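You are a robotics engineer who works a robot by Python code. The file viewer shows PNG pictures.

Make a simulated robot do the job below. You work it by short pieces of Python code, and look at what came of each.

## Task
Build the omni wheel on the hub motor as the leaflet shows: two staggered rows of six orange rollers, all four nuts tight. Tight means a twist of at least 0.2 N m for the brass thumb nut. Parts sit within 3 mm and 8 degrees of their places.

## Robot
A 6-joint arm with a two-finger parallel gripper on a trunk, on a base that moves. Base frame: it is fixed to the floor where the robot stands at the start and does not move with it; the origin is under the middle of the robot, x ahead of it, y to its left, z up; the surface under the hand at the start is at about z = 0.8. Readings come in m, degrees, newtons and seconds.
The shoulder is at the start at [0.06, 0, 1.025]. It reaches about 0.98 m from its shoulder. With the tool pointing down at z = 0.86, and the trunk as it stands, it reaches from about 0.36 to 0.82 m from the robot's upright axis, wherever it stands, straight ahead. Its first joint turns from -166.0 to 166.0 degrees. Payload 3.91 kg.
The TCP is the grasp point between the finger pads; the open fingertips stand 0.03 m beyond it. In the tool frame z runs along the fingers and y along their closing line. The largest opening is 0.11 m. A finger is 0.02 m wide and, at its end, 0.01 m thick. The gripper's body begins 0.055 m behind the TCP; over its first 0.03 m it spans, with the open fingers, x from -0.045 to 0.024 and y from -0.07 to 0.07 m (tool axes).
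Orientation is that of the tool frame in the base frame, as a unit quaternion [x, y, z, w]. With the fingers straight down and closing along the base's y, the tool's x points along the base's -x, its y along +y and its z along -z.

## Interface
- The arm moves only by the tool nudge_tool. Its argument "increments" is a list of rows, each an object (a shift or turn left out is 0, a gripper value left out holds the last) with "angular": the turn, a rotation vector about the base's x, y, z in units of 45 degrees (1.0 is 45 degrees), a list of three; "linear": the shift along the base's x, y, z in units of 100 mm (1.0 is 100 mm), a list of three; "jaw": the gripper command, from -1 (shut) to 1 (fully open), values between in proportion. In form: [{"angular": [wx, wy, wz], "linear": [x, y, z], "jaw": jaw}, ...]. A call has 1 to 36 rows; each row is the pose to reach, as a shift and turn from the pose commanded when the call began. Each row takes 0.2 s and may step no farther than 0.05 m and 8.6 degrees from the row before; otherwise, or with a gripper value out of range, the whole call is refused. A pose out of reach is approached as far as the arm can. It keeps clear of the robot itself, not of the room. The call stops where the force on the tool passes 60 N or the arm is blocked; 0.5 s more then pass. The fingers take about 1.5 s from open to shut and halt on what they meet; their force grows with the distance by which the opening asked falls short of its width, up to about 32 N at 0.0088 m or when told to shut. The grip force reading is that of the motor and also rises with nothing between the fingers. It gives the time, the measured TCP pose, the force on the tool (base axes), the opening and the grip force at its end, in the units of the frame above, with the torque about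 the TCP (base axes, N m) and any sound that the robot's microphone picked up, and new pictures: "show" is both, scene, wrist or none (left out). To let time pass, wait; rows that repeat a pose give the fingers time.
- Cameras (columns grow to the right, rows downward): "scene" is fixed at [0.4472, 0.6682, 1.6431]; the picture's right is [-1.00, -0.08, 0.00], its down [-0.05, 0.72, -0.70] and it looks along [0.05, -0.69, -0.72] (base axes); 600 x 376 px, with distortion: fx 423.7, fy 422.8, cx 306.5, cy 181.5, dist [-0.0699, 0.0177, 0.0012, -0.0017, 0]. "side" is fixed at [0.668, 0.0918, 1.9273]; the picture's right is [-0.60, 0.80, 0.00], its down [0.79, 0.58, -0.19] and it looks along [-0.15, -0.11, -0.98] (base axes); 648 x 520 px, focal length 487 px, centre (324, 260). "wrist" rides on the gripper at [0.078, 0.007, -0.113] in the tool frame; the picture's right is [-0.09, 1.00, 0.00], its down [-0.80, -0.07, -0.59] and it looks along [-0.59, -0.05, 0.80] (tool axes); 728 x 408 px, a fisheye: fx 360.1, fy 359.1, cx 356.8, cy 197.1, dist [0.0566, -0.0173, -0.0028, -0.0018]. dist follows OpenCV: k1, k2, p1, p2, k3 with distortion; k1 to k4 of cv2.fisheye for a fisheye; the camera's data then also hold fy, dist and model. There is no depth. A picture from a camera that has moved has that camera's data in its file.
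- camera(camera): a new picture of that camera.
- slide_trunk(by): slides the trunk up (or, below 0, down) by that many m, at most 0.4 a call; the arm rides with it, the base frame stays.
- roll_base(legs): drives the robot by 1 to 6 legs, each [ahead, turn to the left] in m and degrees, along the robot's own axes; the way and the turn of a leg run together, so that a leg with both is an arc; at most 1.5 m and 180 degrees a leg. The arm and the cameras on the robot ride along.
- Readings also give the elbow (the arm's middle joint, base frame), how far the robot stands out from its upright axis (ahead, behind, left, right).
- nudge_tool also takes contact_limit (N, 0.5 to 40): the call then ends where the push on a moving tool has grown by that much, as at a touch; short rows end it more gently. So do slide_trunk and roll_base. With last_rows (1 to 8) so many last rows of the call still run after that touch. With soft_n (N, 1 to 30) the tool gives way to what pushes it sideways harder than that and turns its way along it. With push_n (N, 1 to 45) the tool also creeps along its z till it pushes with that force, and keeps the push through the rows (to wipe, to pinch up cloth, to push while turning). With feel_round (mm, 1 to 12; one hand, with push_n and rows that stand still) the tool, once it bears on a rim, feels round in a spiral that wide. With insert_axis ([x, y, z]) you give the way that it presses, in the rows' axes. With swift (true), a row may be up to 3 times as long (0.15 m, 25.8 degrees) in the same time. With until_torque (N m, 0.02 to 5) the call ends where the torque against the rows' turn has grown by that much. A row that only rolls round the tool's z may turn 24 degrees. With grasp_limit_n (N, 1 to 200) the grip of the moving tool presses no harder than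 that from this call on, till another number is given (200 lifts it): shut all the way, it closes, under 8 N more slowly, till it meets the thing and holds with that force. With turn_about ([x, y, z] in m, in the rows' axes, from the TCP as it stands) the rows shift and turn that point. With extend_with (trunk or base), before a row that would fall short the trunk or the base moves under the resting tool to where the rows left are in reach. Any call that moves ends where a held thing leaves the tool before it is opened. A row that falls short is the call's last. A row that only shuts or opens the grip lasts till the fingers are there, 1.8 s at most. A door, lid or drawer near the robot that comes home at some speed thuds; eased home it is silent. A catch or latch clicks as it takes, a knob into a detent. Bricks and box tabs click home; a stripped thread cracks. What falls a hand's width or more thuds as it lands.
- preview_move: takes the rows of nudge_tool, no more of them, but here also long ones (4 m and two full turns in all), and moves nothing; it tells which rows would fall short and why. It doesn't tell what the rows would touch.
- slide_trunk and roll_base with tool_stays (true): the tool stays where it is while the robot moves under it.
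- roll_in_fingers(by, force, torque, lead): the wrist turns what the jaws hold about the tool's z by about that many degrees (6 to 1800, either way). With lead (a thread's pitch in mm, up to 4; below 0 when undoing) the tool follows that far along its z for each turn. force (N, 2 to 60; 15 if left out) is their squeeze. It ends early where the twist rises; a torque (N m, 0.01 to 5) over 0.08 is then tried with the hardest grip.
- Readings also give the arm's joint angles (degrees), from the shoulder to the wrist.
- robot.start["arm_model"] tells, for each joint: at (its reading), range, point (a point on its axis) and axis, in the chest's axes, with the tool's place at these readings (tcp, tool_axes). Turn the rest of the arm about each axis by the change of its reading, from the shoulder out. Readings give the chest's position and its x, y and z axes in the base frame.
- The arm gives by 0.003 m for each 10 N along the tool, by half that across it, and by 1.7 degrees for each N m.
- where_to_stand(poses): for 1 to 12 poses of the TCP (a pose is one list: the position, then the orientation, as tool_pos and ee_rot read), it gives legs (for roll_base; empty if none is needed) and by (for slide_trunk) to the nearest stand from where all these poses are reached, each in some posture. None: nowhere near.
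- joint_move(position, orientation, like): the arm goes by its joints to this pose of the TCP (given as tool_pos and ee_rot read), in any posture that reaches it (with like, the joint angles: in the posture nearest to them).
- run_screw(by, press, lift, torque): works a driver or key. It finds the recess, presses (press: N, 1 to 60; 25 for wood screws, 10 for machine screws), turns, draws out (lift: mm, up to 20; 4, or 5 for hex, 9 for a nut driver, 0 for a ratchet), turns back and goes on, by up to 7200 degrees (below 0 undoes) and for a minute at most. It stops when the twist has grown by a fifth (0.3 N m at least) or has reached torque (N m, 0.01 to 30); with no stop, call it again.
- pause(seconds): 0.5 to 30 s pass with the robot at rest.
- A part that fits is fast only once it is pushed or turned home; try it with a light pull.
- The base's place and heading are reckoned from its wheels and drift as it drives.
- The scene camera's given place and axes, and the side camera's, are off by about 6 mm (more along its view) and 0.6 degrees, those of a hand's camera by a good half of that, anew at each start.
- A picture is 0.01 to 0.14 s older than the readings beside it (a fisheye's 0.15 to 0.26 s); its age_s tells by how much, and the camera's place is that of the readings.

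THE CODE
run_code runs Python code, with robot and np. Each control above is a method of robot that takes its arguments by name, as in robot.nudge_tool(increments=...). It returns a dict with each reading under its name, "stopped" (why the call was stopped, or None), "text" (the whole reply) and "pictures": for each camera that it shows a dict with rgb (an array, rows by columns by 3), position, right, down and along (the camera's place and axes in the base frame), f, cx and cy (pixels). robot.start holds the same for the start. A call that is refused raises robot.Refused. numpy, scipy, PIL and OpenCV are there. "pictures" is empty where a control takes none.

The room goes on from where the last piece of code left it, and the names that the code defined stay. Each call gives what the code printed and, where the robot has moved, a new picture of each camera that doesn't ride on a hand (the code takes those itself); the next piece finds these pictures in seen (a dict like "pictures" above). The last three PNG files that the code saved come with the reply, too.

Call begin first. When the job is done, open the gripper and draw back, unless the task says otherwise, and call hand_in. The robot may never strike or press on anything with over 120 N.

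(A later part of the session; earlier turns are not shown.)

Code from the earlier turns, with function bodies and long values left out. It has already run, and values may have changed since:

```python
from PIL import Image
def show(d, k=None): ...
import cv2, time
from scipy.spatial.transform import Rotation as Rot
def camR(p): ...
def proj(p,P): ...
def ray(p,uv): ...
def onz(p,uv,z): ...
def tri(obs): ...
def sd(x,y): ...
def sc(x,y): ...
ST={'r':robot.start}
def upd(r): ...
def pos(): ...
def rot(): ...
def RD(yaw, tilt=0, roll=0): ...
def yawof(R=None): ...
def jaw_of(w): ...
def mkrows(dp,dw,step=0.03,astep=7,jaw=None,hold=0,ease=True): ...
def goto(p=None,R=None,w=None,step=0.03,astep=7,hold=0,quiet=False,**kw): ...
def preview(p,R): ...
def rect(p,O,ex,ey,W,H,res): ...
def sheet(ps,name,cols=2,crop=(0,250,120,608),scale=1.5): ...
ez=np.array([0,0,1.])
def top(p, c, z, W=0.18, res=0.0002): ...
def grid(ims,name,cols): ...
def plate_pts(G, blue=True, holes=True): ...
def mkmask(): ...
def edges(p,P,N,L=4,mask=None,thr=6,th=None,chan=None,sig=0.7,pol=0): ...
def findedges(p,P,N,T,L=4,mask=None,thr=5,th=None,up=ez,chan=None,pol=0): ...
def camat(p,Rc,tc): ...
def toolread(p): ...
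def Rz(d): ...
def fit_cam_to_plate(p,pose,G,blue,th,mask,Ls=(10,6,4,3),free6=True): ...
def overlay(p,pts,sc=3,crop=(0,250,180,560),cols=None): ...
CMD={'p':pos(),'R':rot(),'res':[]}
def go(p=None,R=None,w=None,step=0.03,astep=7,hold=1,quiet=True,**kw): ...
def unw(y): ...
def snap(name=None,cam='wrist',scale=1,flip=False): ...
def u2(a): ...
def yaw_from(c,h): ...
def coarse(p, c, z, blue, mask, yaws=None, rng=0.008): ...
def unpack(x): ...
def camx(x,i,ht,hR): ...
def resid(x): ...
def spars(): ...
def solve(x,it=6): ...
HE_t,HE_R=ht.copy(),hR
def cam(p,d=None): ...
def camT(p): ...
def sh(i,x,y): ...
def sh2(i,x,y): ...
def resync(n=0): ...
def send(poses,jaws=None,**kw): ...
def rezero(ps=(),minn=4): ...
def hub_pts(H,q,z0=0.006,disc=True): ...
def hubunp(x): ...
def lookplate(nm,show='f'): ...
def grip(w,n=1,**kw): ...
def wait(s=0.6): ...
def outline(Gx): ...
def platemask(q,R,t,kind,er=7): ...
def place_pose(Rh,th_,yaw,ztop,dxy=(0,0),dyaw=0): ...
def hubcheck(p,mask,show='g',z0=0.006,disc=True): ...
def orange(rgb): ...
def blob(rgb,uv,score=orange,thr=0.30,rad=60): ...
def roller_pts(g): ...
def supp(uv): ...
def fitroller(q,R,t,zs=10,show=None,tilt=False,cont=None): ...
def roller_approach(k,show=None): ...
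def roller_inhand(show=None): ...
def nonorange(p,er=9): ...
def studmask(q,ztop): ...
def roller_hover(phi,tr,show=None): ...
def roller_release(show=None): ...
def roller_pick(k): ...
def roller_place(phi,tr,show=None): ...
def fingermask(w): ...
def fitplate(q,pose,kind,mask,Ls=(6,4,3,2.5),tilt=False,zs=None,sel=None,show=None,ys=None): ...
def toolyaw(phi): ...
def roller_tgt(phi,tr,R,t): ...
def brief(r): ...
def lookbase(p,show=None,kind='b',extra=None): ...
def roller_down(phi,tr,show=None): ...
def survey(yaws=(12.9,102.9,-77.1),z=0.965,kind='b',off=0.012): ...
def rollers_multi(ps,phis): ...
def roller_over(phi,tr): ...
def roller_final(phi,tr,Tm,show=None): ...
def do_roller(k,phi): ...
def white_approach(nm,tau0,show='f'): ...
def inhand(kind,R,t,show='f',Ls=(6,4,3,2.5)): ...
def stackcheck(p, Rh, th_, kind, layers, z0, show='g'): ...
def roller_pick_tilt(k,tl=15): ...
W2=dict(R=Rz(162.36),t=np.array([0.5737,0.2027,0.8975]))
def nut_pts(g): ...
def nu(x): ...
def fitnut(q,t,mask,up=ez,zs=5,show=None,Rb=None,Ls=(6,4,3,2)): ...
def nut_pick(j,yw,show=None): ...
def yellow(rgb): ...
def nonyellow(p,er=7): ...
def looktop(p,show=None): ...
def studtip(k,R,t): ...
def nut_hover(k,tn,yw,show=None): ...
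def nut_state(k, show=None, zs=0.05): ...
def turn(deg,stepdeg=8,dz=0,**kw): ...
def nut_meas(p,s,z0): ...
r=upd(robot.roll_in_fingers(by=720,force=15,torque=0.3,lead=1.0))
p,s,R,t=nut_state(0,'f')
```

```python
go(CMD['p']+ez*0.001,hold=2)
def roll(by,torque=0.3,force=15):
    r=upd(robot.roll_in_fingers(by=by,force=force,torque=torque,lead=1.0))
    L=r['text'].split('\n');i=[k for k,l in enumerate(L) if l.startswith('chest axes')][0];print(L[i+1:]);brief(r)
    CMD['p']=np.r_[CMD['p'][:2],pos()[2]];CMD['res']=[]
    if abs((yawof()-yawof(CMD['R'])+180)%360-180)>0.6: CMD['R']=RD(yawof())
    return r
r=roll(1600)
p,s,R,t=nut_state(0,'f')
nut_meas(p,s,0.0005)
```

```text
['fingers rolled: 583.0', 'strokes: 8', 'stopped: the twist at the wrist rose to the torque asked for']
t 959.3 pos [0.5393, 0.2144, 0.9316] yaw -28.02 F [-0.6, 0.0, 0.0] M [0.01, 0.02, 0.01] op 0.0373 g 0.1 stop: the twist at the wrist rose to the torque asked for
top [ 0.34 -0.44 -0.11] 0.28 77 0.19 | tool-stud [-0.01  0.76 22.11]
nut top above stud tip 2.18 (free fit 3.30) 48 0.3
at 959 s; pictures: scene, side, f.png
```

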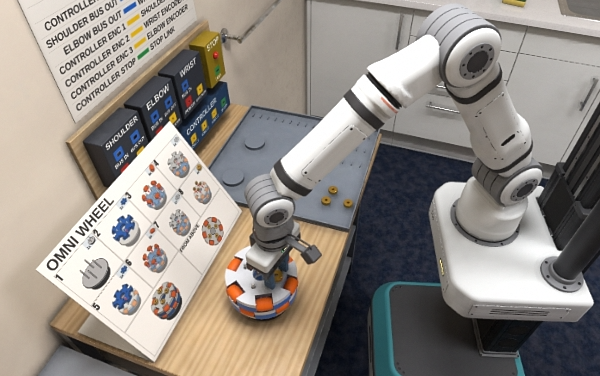

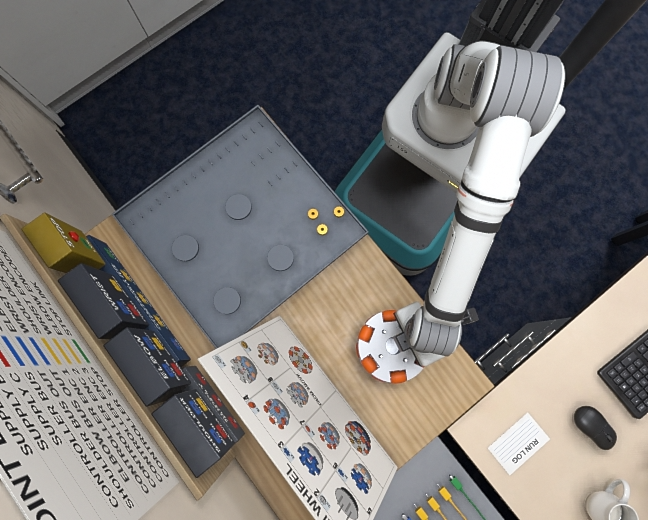

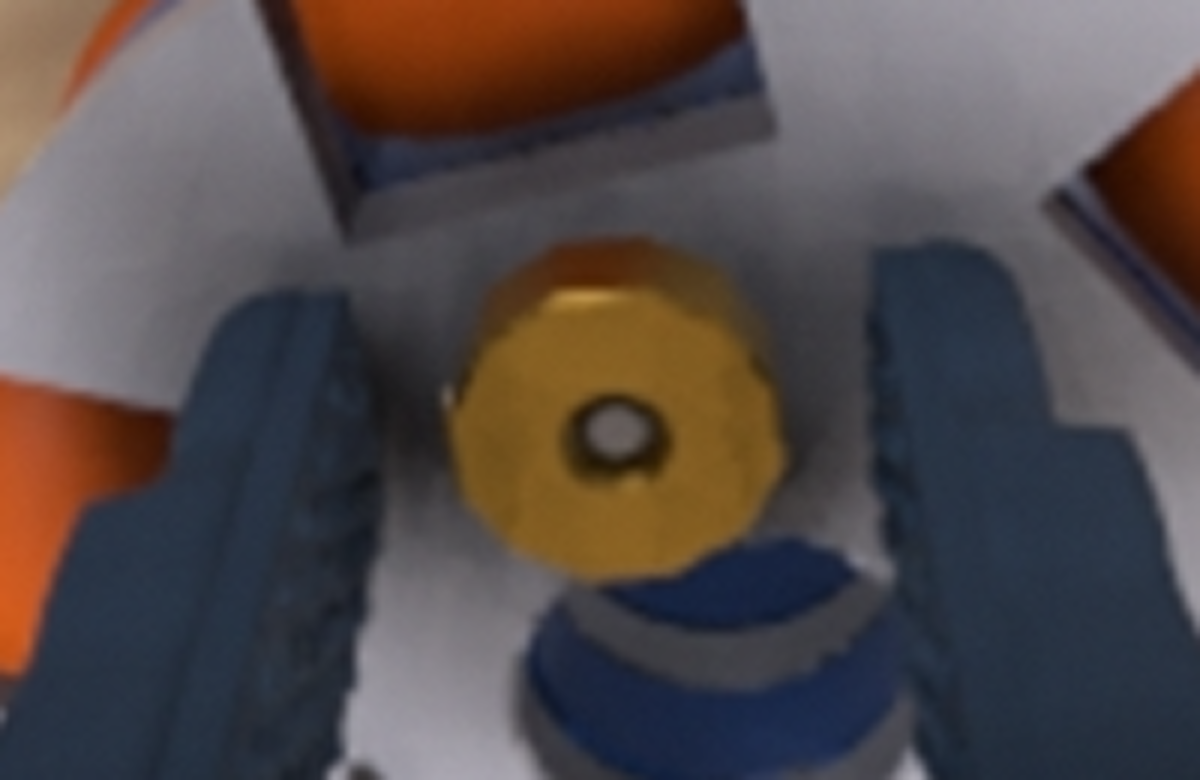

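```python
go(CMD['p']+ez*0.02,step=0.005,hold=0)
go([*CMD['p'][:2],0.99],hold=0)
s0=studtip(0,W2['R'],W2['t'])
Rv=RD(20,58);tv=s0+Rv.apply([0.012,0,-0.075]);print(tv,tv+Rv.apply(HE_t),tv+Rv.apply([0,0,0.03]))
Rv2=RD(72,58);tv2=s0+Rv2.apply([0.012,0,-0.075]);print(tv2,tv2+Rv2.apply(HE_t))
go([0.54,0.14,0.99],RD(72),w=0.11,hold=1)
preview(tv2,Rv2)
```

```text
[0.4736 0.1897 0.9392] [0.3385 0.1497 0.9362] [0.4976 0.1984 0.9233]
[0.5178 0.1471 0.9392] [0.4661 0.0159 0.9362]
every row is in reach
at 965 s; pictures: scene, side
```

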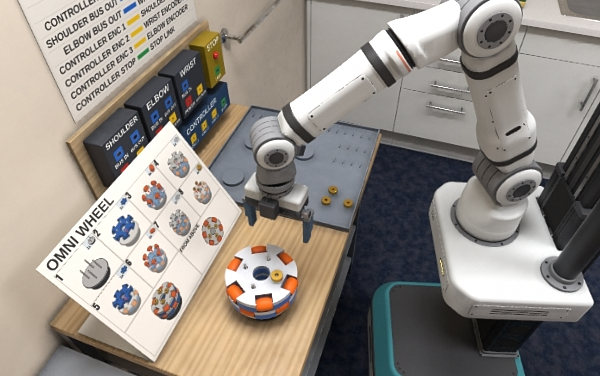

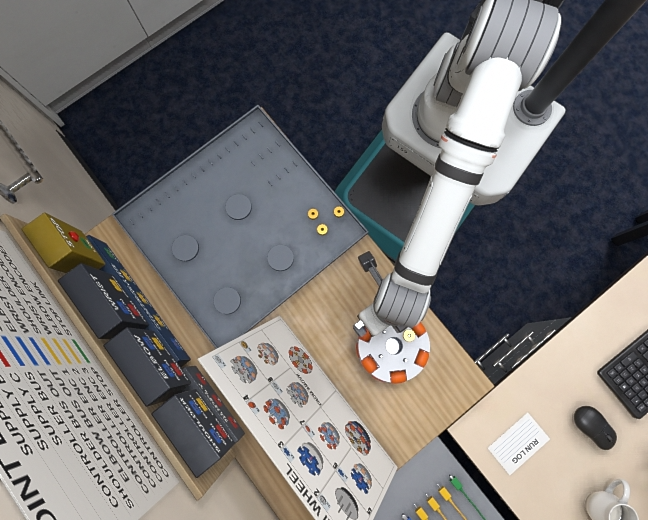

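```python
tv2=s0+Rv2.apply([0.012,0,-0.075])-u2(72)*0.02+ez*0.004
go(tv2+ez*0.05,Rv2,astep=5,hold=0,contact_limit=8)
go(tv2,Rv2,step=0.01,hold=3,contact_limit=5,quiet=False)
p=snap('w',scale=2,flip=True);q=cam(p)
def zoom(p,P,half=(50,70),sc=8,flip=True):
    u=proj(cam(p),P)[0].astype(int);c=p['rgb'][max(u[1]-half[0],0):u[1]+half[0],u[0]-half[1]:u[0]+half[1]]
    c=cv2.resize(c,None,fx=sc,fy=sc,interpolation=cv2.INTER_CUBIC);return c[::-1,::-1].copy() if flip else c
Image.fromarray(zoom(p,s0-ez*0.008)).save('f.png')
```

```text
t 970.4 pos [0.5118, 0.1275, 0.9437] yaw 71.71 F [-0.1, 0.3, 0.1] M [-0.02, 0.0, 0.01] op 0.1099 g 0.2 stop: None
at 970 s; pictures: scene, side, w.png, f.png
```

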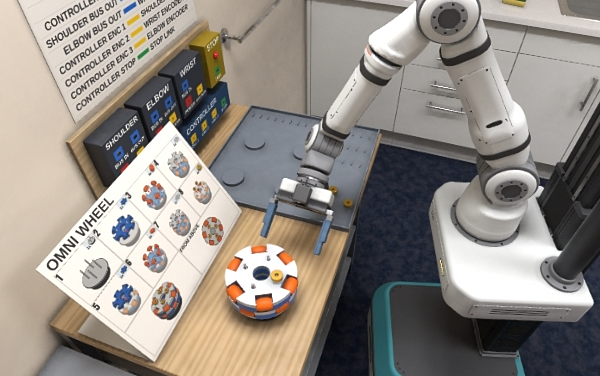

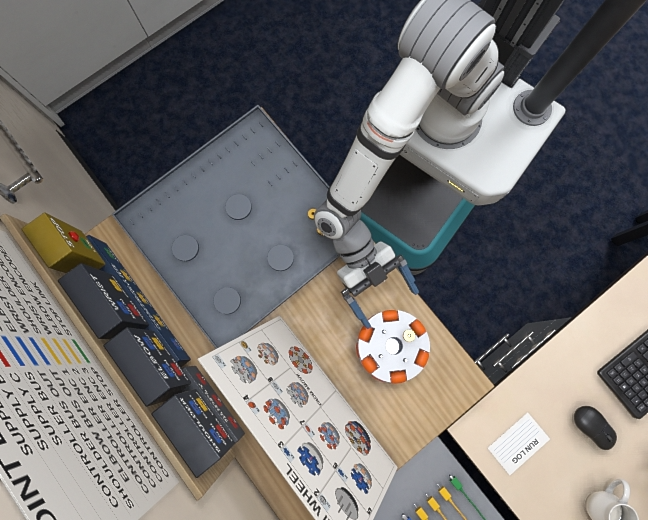

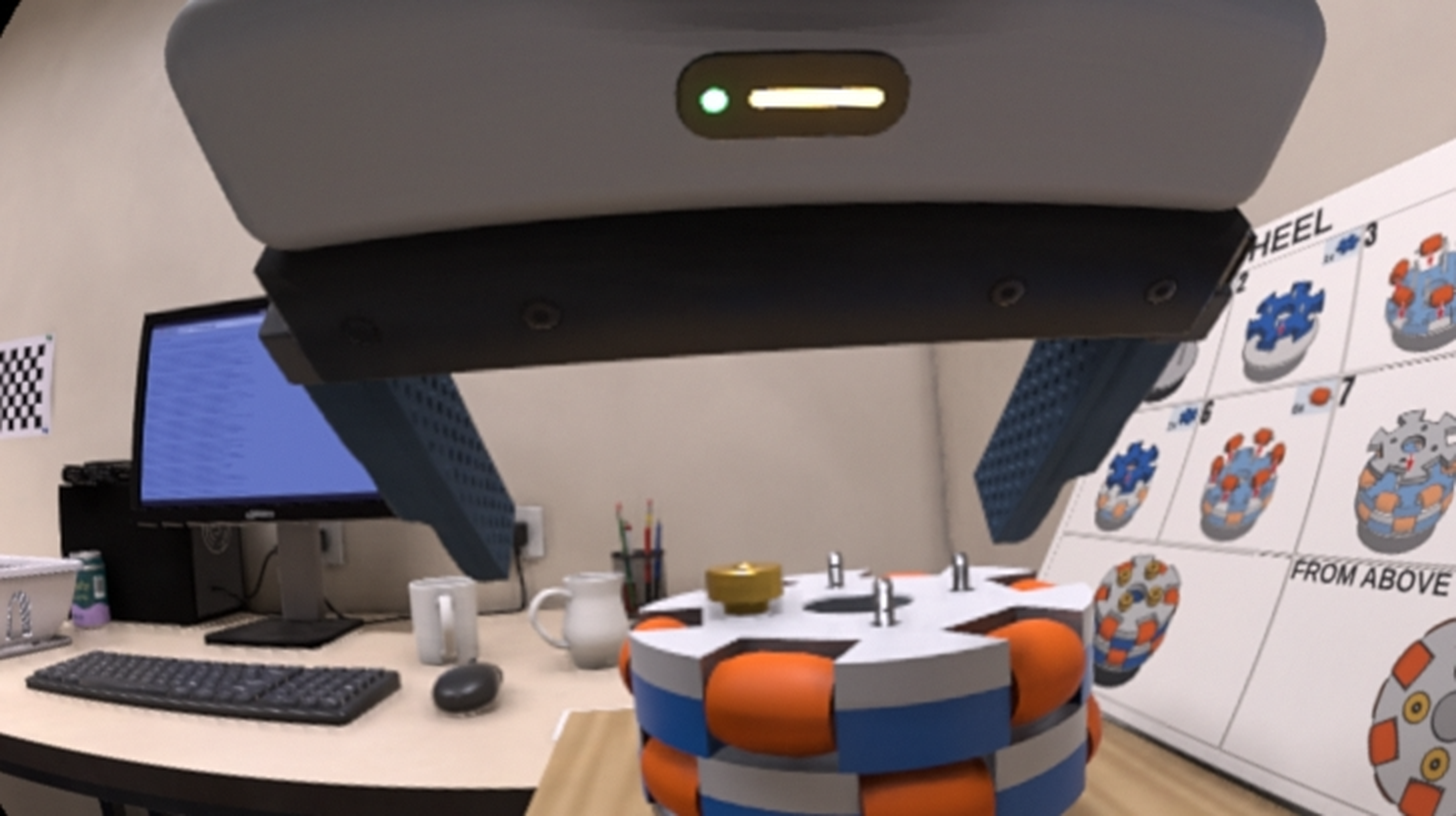

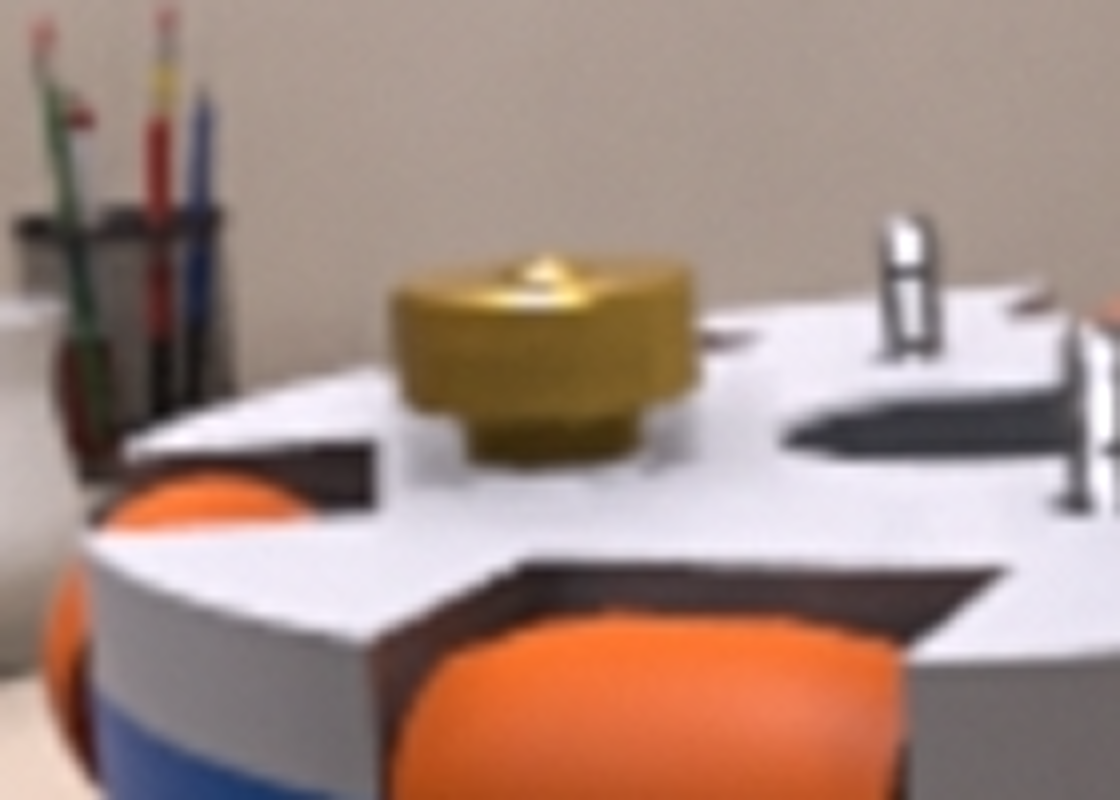

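```python
v=(q['position']-s0)*[1,1,0];v/=np.linalg.norm(v)
u=proj(q,s0-ez*0.008)[0].astype(int);b=proj(q,s0-ez*0.0121+v*0.007)[0];print('collar foot expected at',(140-(b[0]-u[0]+70+0.5))*8,(100-(b[1]-u[1]+50+0.5))*8)
go(CMD['p']+ez*0.06,step=0.02,hold=0)
go([0.48,0.03,0.99],RD(76),astep=6,hold=2)
ps=[snap()]
for dz in(0.98,0.97): go([0.46,-0.03,dz],hold=2);ps.append(snap())
rezero(ps)
def nut_start(k,tn,yw=162.4):
    T3=nut_hover(k,tn,yw)
    r=go([T3[0],T3[1],T3[2]-0.009],step=0.0008,hold=1,contact_limit=4)
    F=wait();dz=(CMD['p']-T3)[2]*1e3;print('touch',F,round(dz,2))
    assert r['stopped'] and dz<-4.0
    for i in range(3):
        r=turn(-96,push_n=3,until_torque=0.15);assert not r['stopped']
    p,s,R,t=nut_state(k)
    for i in range(3):
        go(CMD['p']+ez*0.001,hold=2);F=wait();print('pull',F)
        if F[2]<-1.5: break
    else: raise Exception('thread has not taken')
    grip(0.034,n=3)
    go(R=RD(40),astep=8,hold=2)
    p,s,R,t=nut_state(k)
    go([s[0],s[1],s[2]+0.027],hold=3)
    p,s,R,t=nut_state(k,'f');nut_meas(p,s,0.005)
tn,p=nut_pick(1,76)
nut_start(2,tn)
```

```text
collar foot expected at 555.4156123514454 458.4887375756464
rezero 12 [-0.42  0.08  0.85] [ 0.31 -0.16 -0.12]
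nut [ 0.4297 -0.1193  0.8212] [ 0.24 -0.65  0.02] 48 0.31
t 982.0 pos [0.4297, -0.1192, 0.8424] yaw 75.94 F [-0.1, -0.3, 0.2] M [-0.02, 0.01, -0.03] op 0.0381 g 0.1 stop: None
nut [ -0.34   0.44 -22.24] 48 0.45
nut [ -0.36   0.33 -22.24] 45 0.48
t 984.7 pos [0.4293, -0.1193, 0.8424] yaw 75.94 F [-0.2, -0.7, -0.4] M [0.0, 0.04, -0.01] op 0.0235 g 16.0 stop: None
in hand [-0.36 -0.2  22.2 ] 46 0.41
in hand, free z [ 1.22  0.08 19.2 ] 47 0.34
top [ 0.73 -0.11  1.6 ] 0.53 78 0.13 | 
top [-0.23 -0.12  1.16] 0.55 77 0.14 | resid [-0.96 -0.01 -3.44]
top [ 0.11 -0.05  1.05] 0.57 81 0.14 | resid [-0.13  0.09 -3.11]
in hand [-0.46 -0.11 22.19] 41 0.59
t 997.9 pos [0.6077, 0.193, 0.937] yaw 162.17 F [-0.8, -0.5, 0.9] M [0.05, 0.0, -0.01] op 0.0235 g 15.3 stop: stopped in row 17: touch
touch [-0.79 -0.18  0.89] -7.87
t 1001.3 pos [0.6077, 0.1929, 0.9368] yaw 66.17 F [-0.5, -0.3, 1.2] M [-0.02, 0.01, 0.02] op 0.0235 g 14.9 stop: None
t 1004.1 pos [0.6077, 0.1929, 0.9365] yaw -29.66 F [-0.7, 0.1, 2.5] M [0.0, 0.04, 0.0] op 0.0235 g 15.8 stop: None
t 1006.9 pos [0.6079, 0.1916, 0.9359] yaw -125.90 F [-0.7, -0.2, 2.1] M [0.0, -0.02, 0.02] op 0.0235 g 15.5 stop: None
top [ 0.41  0.96 -0.75] -0.36 65 0.36 | tool-stud [ 0.17 -0.76 27.05]
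pull [-0.03 -0.42  0.68]
pull [-0.38 -0.15 -2.07]
t 1010.6 pos [0.6093, 0.1921, 0.9376] yaw -125.74 F [-0.7, 0.3, 0.0] M [0.0, -0.03, -0.01] op 0.0335 g 0.1 stop: None
top [ 0.78 -0.92 -0.38] 0.55 101 0.29 | tool-stud [-0.37  0.58 28.68]
top [ 0.64 -0.62 -0.12] 0.65 102 0.28 | tool-stud [ 0.12 -0.36 26.74]
nut top above stud tip 6.51 (free fit 5.72) 47 0.28
at 1017 s; pictures: scene, side, f.png
```

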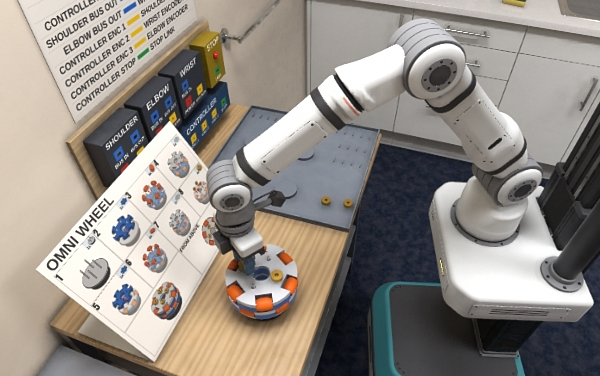

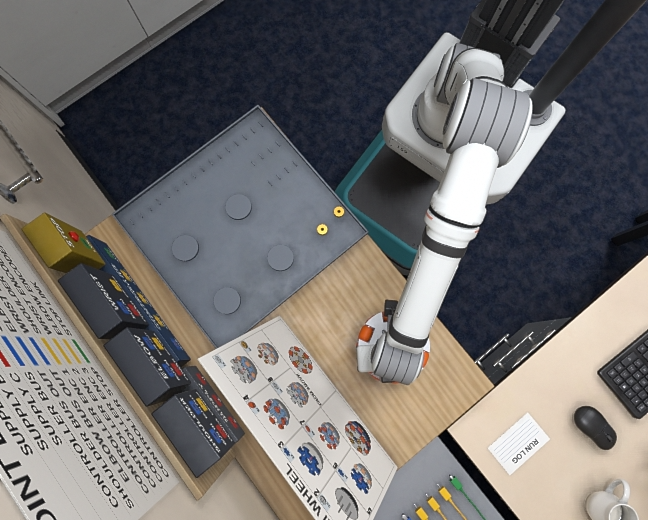

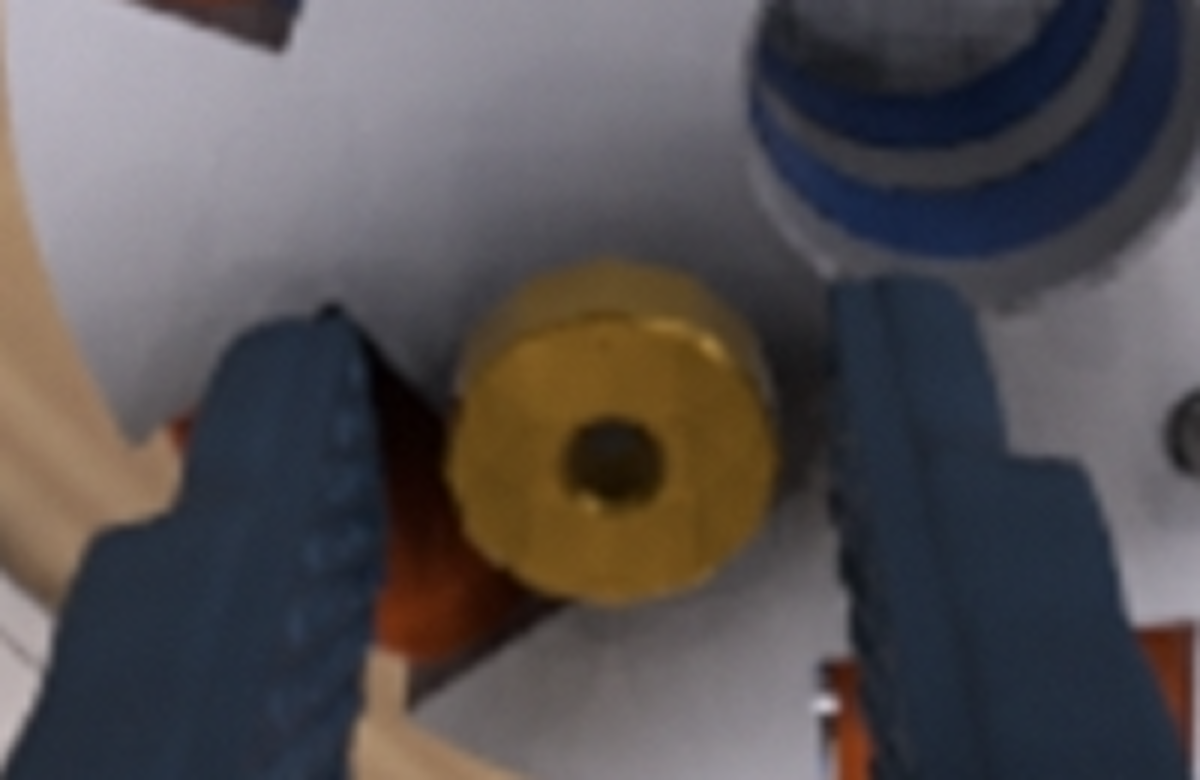

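```python
print(ST['r']['ee_rot'],CMD['R'].as_quat())
r=roll(1800)
p,s,R,t=nut_state(2,'f')
nut_meas(p,s,0.002)
```

```text
[-0.342, 0.94, 0.003, -0.002] [-0.342   0.9397  0.      0.    ]
['fingers rolled: 1070.0', 'strokes: 7']
t 1076.6 pos [0.6089, 0.1923, 0.9329] yaw -131.48 F [0.2, 0.4, -0.5] M [-0.02, 0.01, 0.02] op 0.0379 g 0.0 stop: None
top [ 0.11 -1.49 -0.26] -0.03 98 0.15 | tool-stud [ 0.78  0.91 23.56]
nut top above stud tip 0.02 (free fit 0.34) 33 0.38
at 1077 s; pictures: scene, side, f.png
```

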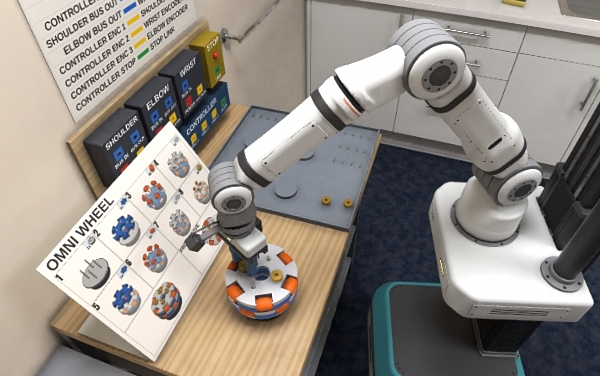

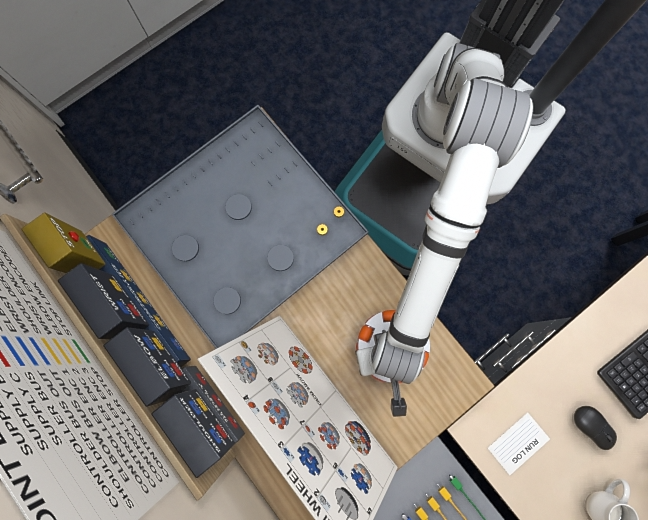

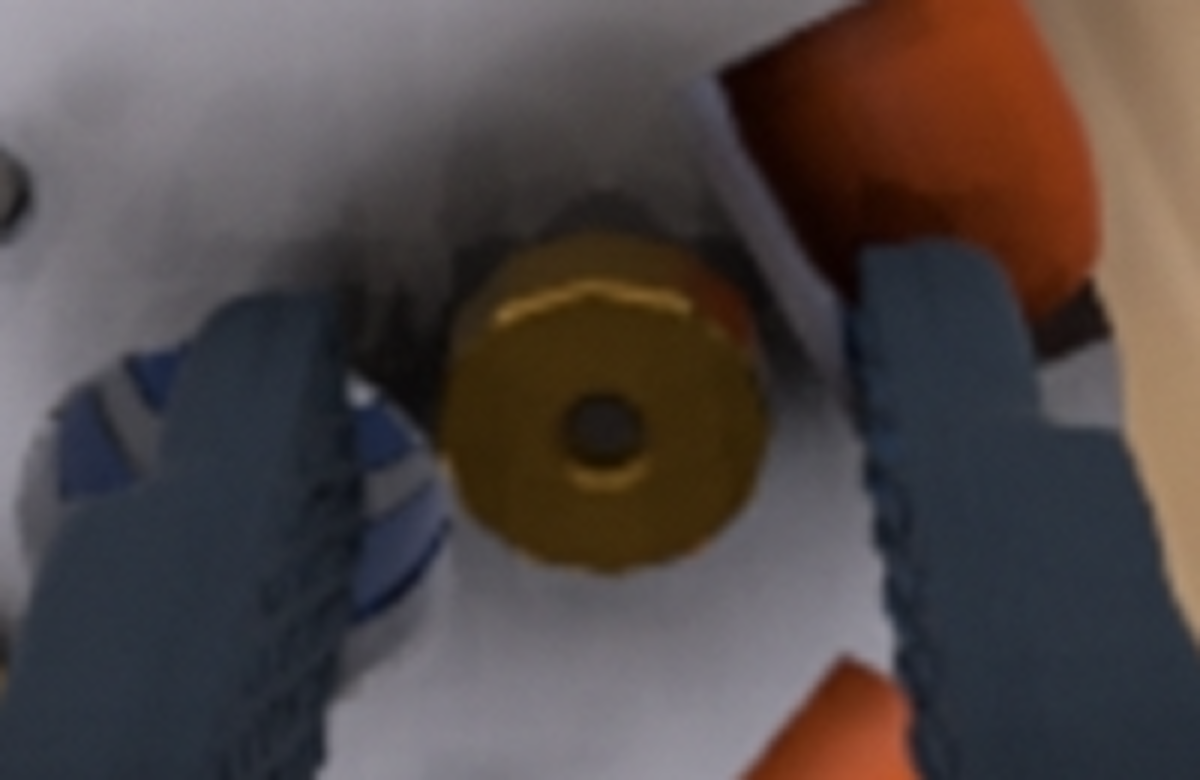

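```python
def fixrot(n=3):
    # re-derive the tracked orientation from readings at rest
    ps=[snap()];CMD['res']=[]
    for i in range(n):
        go(R=Rz(3 if i%2==0 else -3)*CMD['R'],hold=2);ps.append(snap())
    rr=[(p['cR'].inv()*toolread(p)[0]).as_rotvec() for p in ps]+[(p['cR'].inv()*p['tR']).as_rotvec() for p in ps]
    o=np.mean(rr,0);print('rot fix',np.degrees(o).round(2));CMD['R']=CMD['R']*Rot.from_rotvec(o);CMD['res']=[]
go(R=RD(20),astep=8,hold=2)
fixrot()
go(R=RD(40),hold=3)
p,s,R,t=nut_state(2)
def centre_on_nut(k,h=0.0238):
    for it in range(2):
        p,s,R,t=nut_state(k);d=s+ez*h-CMD['p']
        if np.abs(d[:2]).max()<0.0004 and abs(d[2])<0.0008: break
        go(CMD['p']+d,hold=3)
    return p,s
p,s=centre_on_nut(2)
nut_meas(p,s,0.002)
r=roll(720)
p,s,R,t=nut_state(2,'f')
nut_meas(p,s,0.002)
```

```text
rot fix [ 0.32  0.27 -0.13]
top [ 0.98 -1.    0.12] 0.11 102 0.17 | tool-stud [-0.12  0.34 23.18]
top [ 0.97 -1.    0.12] 0.11 102 0.17 | tool-stud [-0.11  0.33 23.18]
nut top above stud tip 3.78 (free fit 3.86) 48 0.3
['fingers rolled: 209.0', 'strokes: 4', 'stopped: it turns too hard, or the strokes slip, at about 0.26 N m']
t 1110.5 pos [0.6093, 0.1934, 0.9322] yaw -6.88 F [-0.1, -0.3, -0.2] M [0.03, -0.01, 0.04] op 0.0373 g 0.1 stop: it turns too hard, or the strokes slip, at about 0.26 N m
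top [ 0.07 -1.06  0.2 ] 0.03 82 0.13 | tool-stud [ 0.8   0.45 22.4 ]
nut top above stud tip 2.56 (free fit 4.45) 48 0.32
at 1111 s; pictures: scene, side, f.png
```

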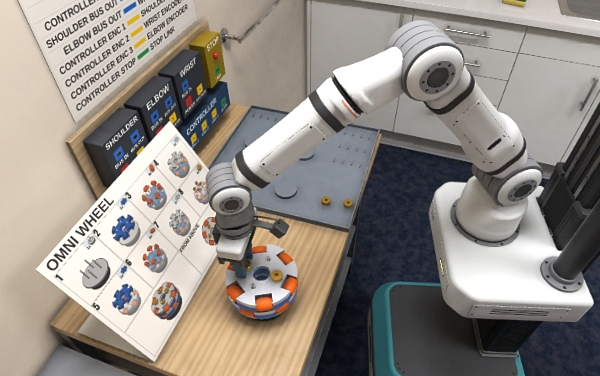

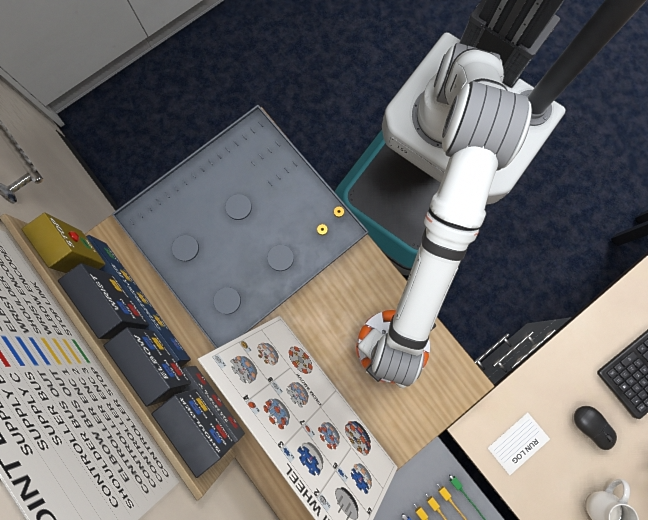

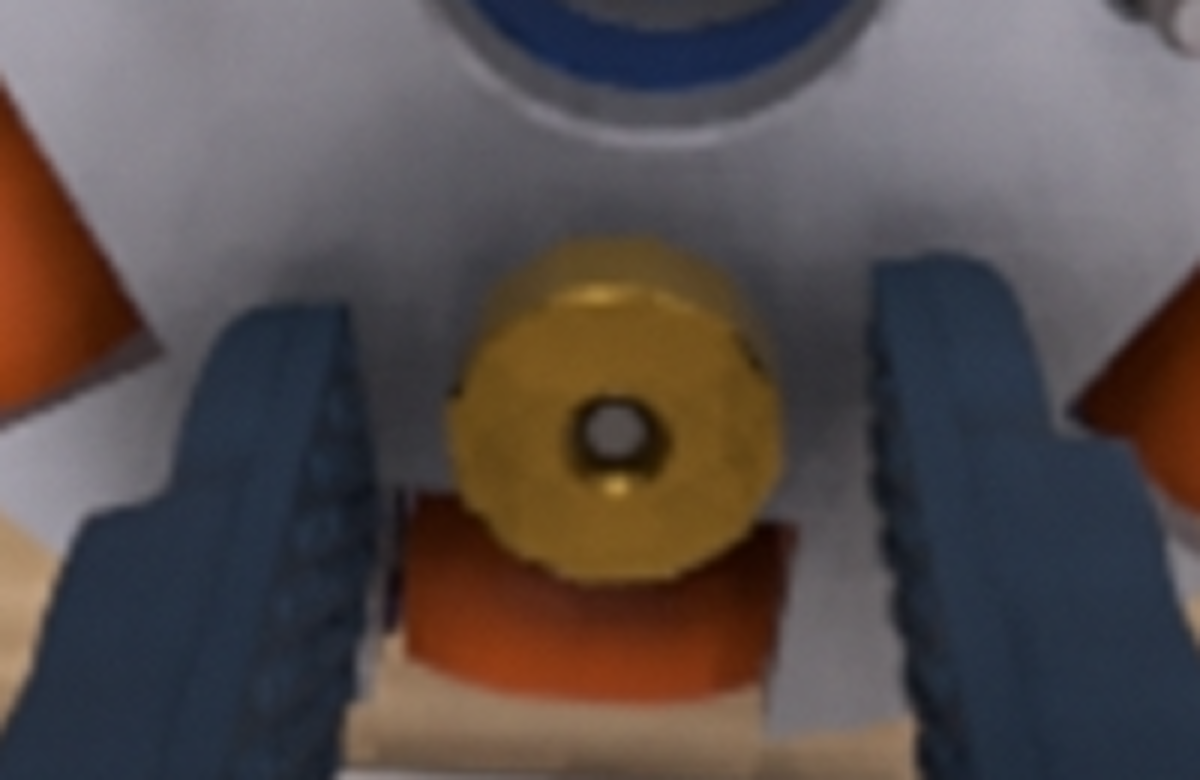

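```python
go(CMD['p']+ez*0.02,step=0.005,hold=0)
go([*CMD['p'][:2],0.98],hold=1)
fixrot()
tn,p=nut_pick(2,76)
nut_start(1,tn)
```

```text
rot fix [0.15 0.52 0.05]
nut [ 0.4471 -0.079   0.8212] [ 0.25 -0.65  0.02] 48 0.24
t 1121.7 pos [0.4475, -0.0781, 0.8426] yaw 76.03 F [-0.2, -0.3, 0.2] M [0.0, 0.01, 0.0] op 0.0373 g 0.1 stop: None
nut [ -0.66  -0.28 -22.27] 48 0.37
nut [ -0.05  -0.61 -22.29] 48 0.35
t 1124.4 pos [0.4455, -0.0782, 0.8429] yaw 76.03 F [-0.7, 0.5, 1.0] M [-0.02, -0.01, -0.01] op 0.0241 g 15.2 stop: None
in hand [ 0.67  0.33 22.29] 47 0.41
in hand, free z [ 0.72  0.34 22.19] 47 0.41
top [-0.17 -1.75 -1.29] 0.21 107 0.1 | 
top [-0.85 -0.92 -0.15] 0.21 110 0.1 | resid [-0.68  0.83 -1.86]
top [-0.42 -0.6  -0.36] 0.22 110 0.11 | resid [ 0.1   0.73 -3.21]
in hand [ 1.    0.08 22.29] 39 0.4
t 1137.2 pos [0.5627, 0.1692, 0.9373] yaw 162.28 F [-0.7, -0.2, 0.4] M [-0.03, -0.02, 0.04] op 0.0241 g 15.1 stop: stopped in row 15: touch
touch [-0.22 -0.21  1.03] -6.3
t 1140.7 pos [0.5627, 0.1703, 0.9376] yaw 66.08 F [4.8, 2.6, 0.9] M [0.07, -0.07, 0.05] op 0.0241 g 15.4 stop: None
t 1143.5 pos [0.563, 0.1682, 0.9372] yaw -29.43 F [3.9, 1.3, 2.6] M [-0.01, -0.05, 0.02] op 0.0241 g 15.2 stop: None
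t 1146.3 pos [0.5631, 0.1681, 0.9363] yaw -125.85 F [2.0, 0.1, 2.9] M [0.04, 0.0, 0.04] op 0.0241 g 15.4 stop: None
top [ 0.02 -0.98 -0.54] -1.77 81 0.16 | tool-stud [ 0.19  0.34 27.24]
pull [2.89 0.03 0.79]
pull [ 3.29 -0.3  -0.98]
pull [ 3.21 -0.06 -3.43]
t 1151.8 pos [0.5616, 0.1673, 0.9362] yaw -126.10 F [0.5, 0.6, 0.5] M [0.03, 0.01, -0.01] op 0.0339 g 0.0 stop: None
top [-0.08  0.18  0.16] 0.58 68 0.1 | tool-stud [-1.11 -0.36 29.54]
top [ 0.33 -0.64 -0.08] 0.23 65 0.11 | tool-stud [-0.2   0.75 27.24]
nut top above stud tip 7.06 (free fit 6.76) 48 0.33
at 1158 s; pictures: scene, side, f.png
```

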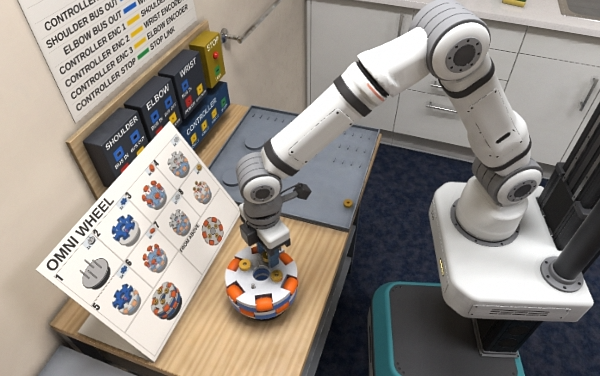

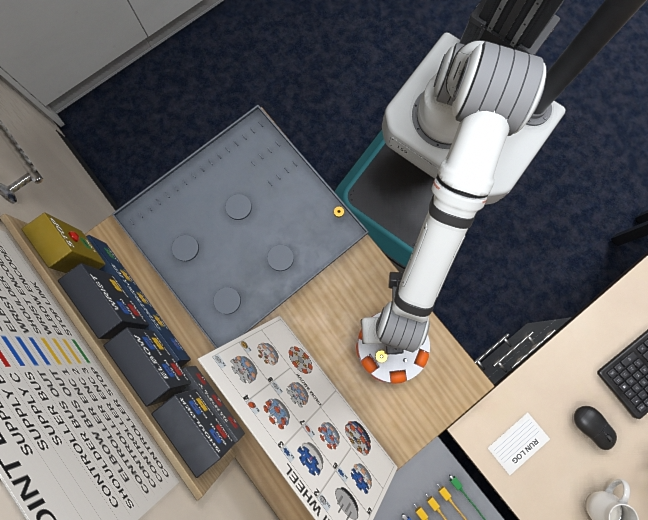

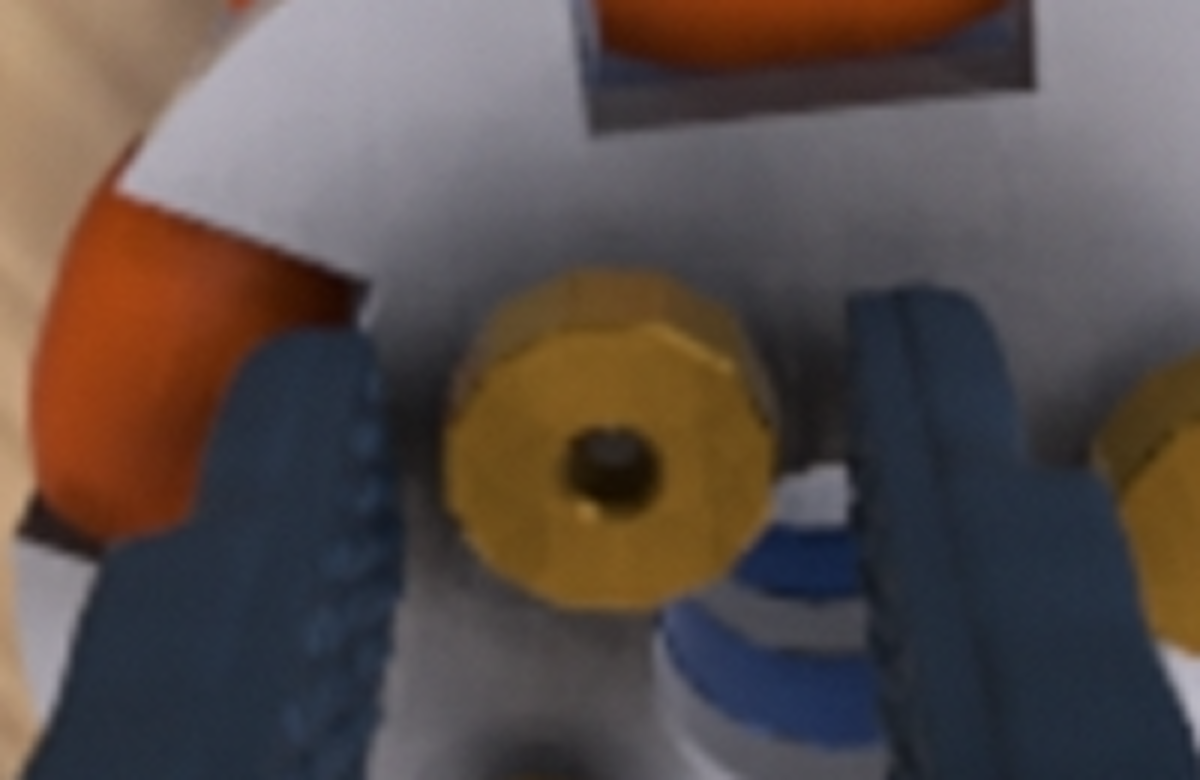

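```python
def run_down(k):
    p,s=centre_on_nut(k,0.027)
    tot=0
    r=roll(900);tot+=r['fingers rolled']
    for i in range(3):
        if r['stopped']: break
        go(R=RD(40),astep=8,hold=3)
        p,s=centre_on_nut(k,0.0238);nut_meas(p,s,0.003)
        r=roll(720);tot+=r['fingers rolled']
    print('total',tot)
    p,s,R,t=nut_state(k,'f');nut_meas(p,s,0.002)
run_down(1)
```

```text
top [ 0.33 -0.63 -0.1 ] 0.23 65 0.1 | tool-stud [-0.21  0.74 27.26]
top [ 0.12 -0.09 -0.06] 0.22 67 0.09 | tool-stud [ 0.21 -0.54 26.96]
['fingers rolled: 900.0', 'strokes: 7']
t 1217.8 pos [0.5631, 0.1675, 0.9327] yaw 39.88 F [-1.4, 0.4, 0.2] M [0.01, -0.01, 0.03] op 0.0372 g 0.1 stop: None
top [ 0.39 -0.12 -1.23] 0.31 65 0.1 | tool-stud [-0.32  0.04 24.33]
nut top above stud tip 4.74 (free fit 4.93) 48 0.24
['fingers rolled: 310.0', 'strokes: 4', 'stopped: it turns too hard, or the strokes slip, at about 0.25 N m']
t 1244.6 pos [0.5633, 0.1683, 0.9308] yaw -107.41 F [0.7, 0.5, -0.3] M [-0.02, -0.02, 0.0] op 0.0373 g 0.0 stop: it turns too hard, or the strokes slip, at about 0.25 N m
total 1210.0
top [-0.07 -1.32 -1.01] -0.06 83 0.2 | tool-stud [ 0.37  1.17 22.21]
nut top above stud tip -0.06 (free fit 1.06) 44 0.46
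at 1245 s; pictures: scene, side, f.png
```

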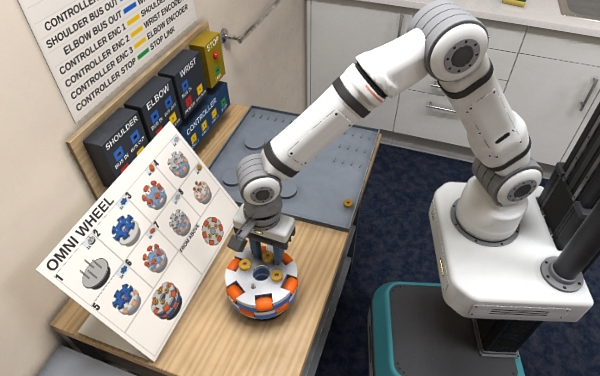

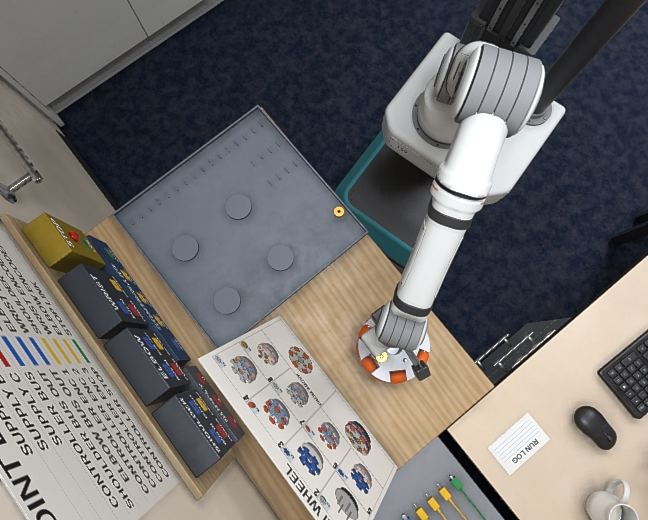

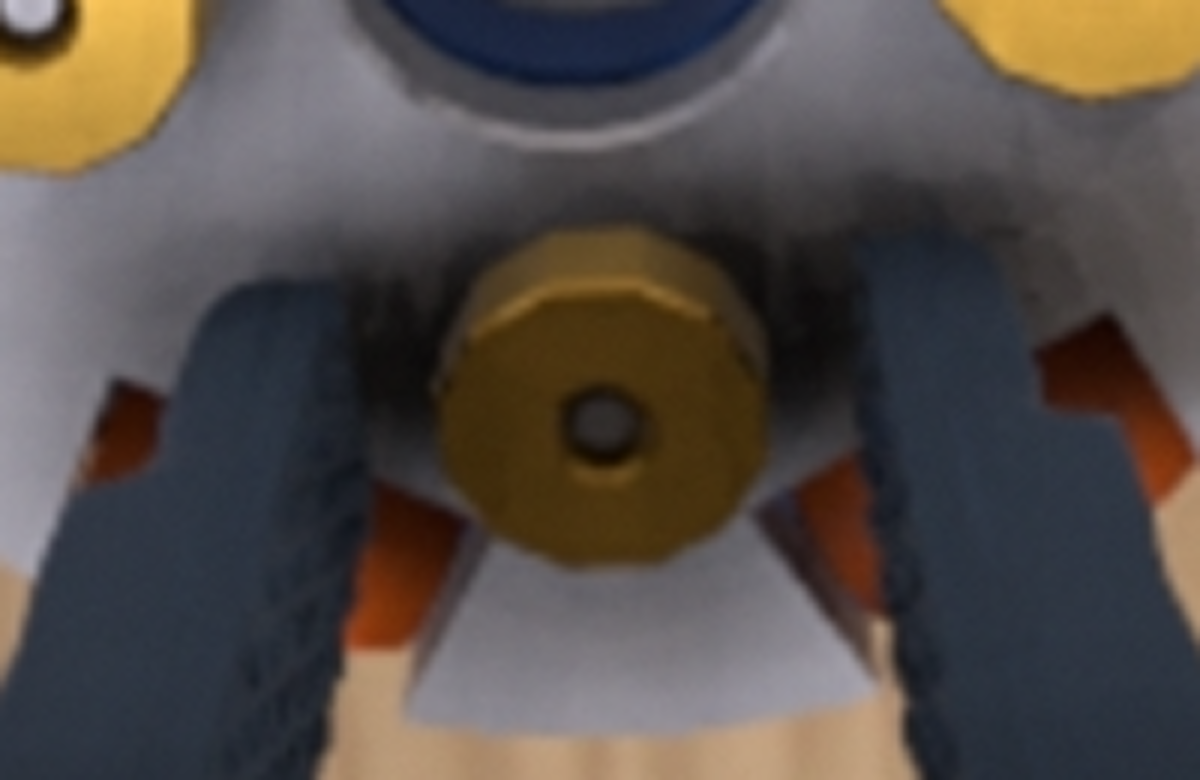

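```python
go(CMD['p']+ez*0.02,step=0.005,hold=0)
go([*CMD['p'][:2],0.98],RD(-60),hold=1)
fixrot()
tn,p=nut_pick(3,-14)
nut_start(3,tn)
```

```text
rot fix [0.23 0.38 0.05]
nut [ 0.3891 -0.0728  0.8212] [ 0.47 -0.08  0.02] 48 0.32
t 1256.5 pos [0.3882, -0.0726, 0.8451] yaw -14.25 F [-0.6, -0.6, 0.2] M [0.01, 0.01, 0.0] op 0.0373 g 0.1 stop: None
nut [ -1.01  -0.5  -22.27] 48 0.37
nut [  0.1   -0.39 -22.27] 48 0.34
t 1259.2 pos [0.3876, -0.0732, 0.8449] yaw -13.78 F [-0.2, 0.4, 0.8] M [-0.03, -0.02, 0.01] op 0.0235 g 14.9 stop: None
in hand [-0.1   0.33 22.27] 47 0.31
in hand, free z [-0.08  0.33 22.22] 47 0.3
top [ 0.16 -1.15 -0.92] 0.21 105 0.13 | 
top [-0.42 -0.75 -1.42] 0.23 105 0.12 | resid [-0.58  0.4  -3.5 ]
top [-0.51 -0.74 -0.95] 0.22 108 0.14 | resid [-0.38  0.21 -2.52]
in hand [ 0.43 -0.   22.26] 40 0.46
t 1274.3 pos [0.5839, 0.2373, 0.9381] yaw 162.28 F [0.8, 1.3, 0.1] M [0.01, 0.0, -0.03] op 0.0235 g 15.0 stop: stopped in row 11: touch
touch [0.75 1.19 0.86] -4.85
t 1277.7 pos [0.5837, 0.2373, 0.9377] yaw 66.33 F [-0.2, 0.1, 0.3] M [0.01, 0.03, 0.03] op 0.0235 g 14.8 stop: None
t 1280.5 pos [0.5849, 0.2376, 0.9388] yaw -29.55 F [-0.4, 0.3, 0.5] M [0.0, 0.0, 0.03] op 0.0235 g 15.0 stop: None
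t 1283.3 pos [0.585, 0.2375, 0.9386] yaw -125.64 F [2.8, -0.6, 3.1] M [-0.01, -0.01, 0.03] op 0.0235 g 15.1 stop: None
top [-0.99  0.73 -0.42] -1.61 66 0.4 | tool-stud [-0.28 -0.9  29.42]
pull [2.84 0.51 0.78]
pull [ 2.61  0.5  -0.99]
pull [ 3.17  0.36 -3.12]
t 1288.6 pos [0.5844, 0.2374, 0.9387] yaw -125.90 F [-0.5, 0.3, -0.5] M [0.04, -0.04, 0.03] op 0.0337 g 0.1 stop: None
top [ 0.51 -1.34  0.76] 0.38 84 0.19 | tool-stud [-0.59  0.78 31.24]
top [ 0.82 -0.73  0.86] 0.08 87 0.16 | tool-stud [-0.48 -0.55 26.89]
nut top above stud tip 6.79 (free fit 6.13) 48 0.33
at 1295 s; pictures: scene, side, f.png
```

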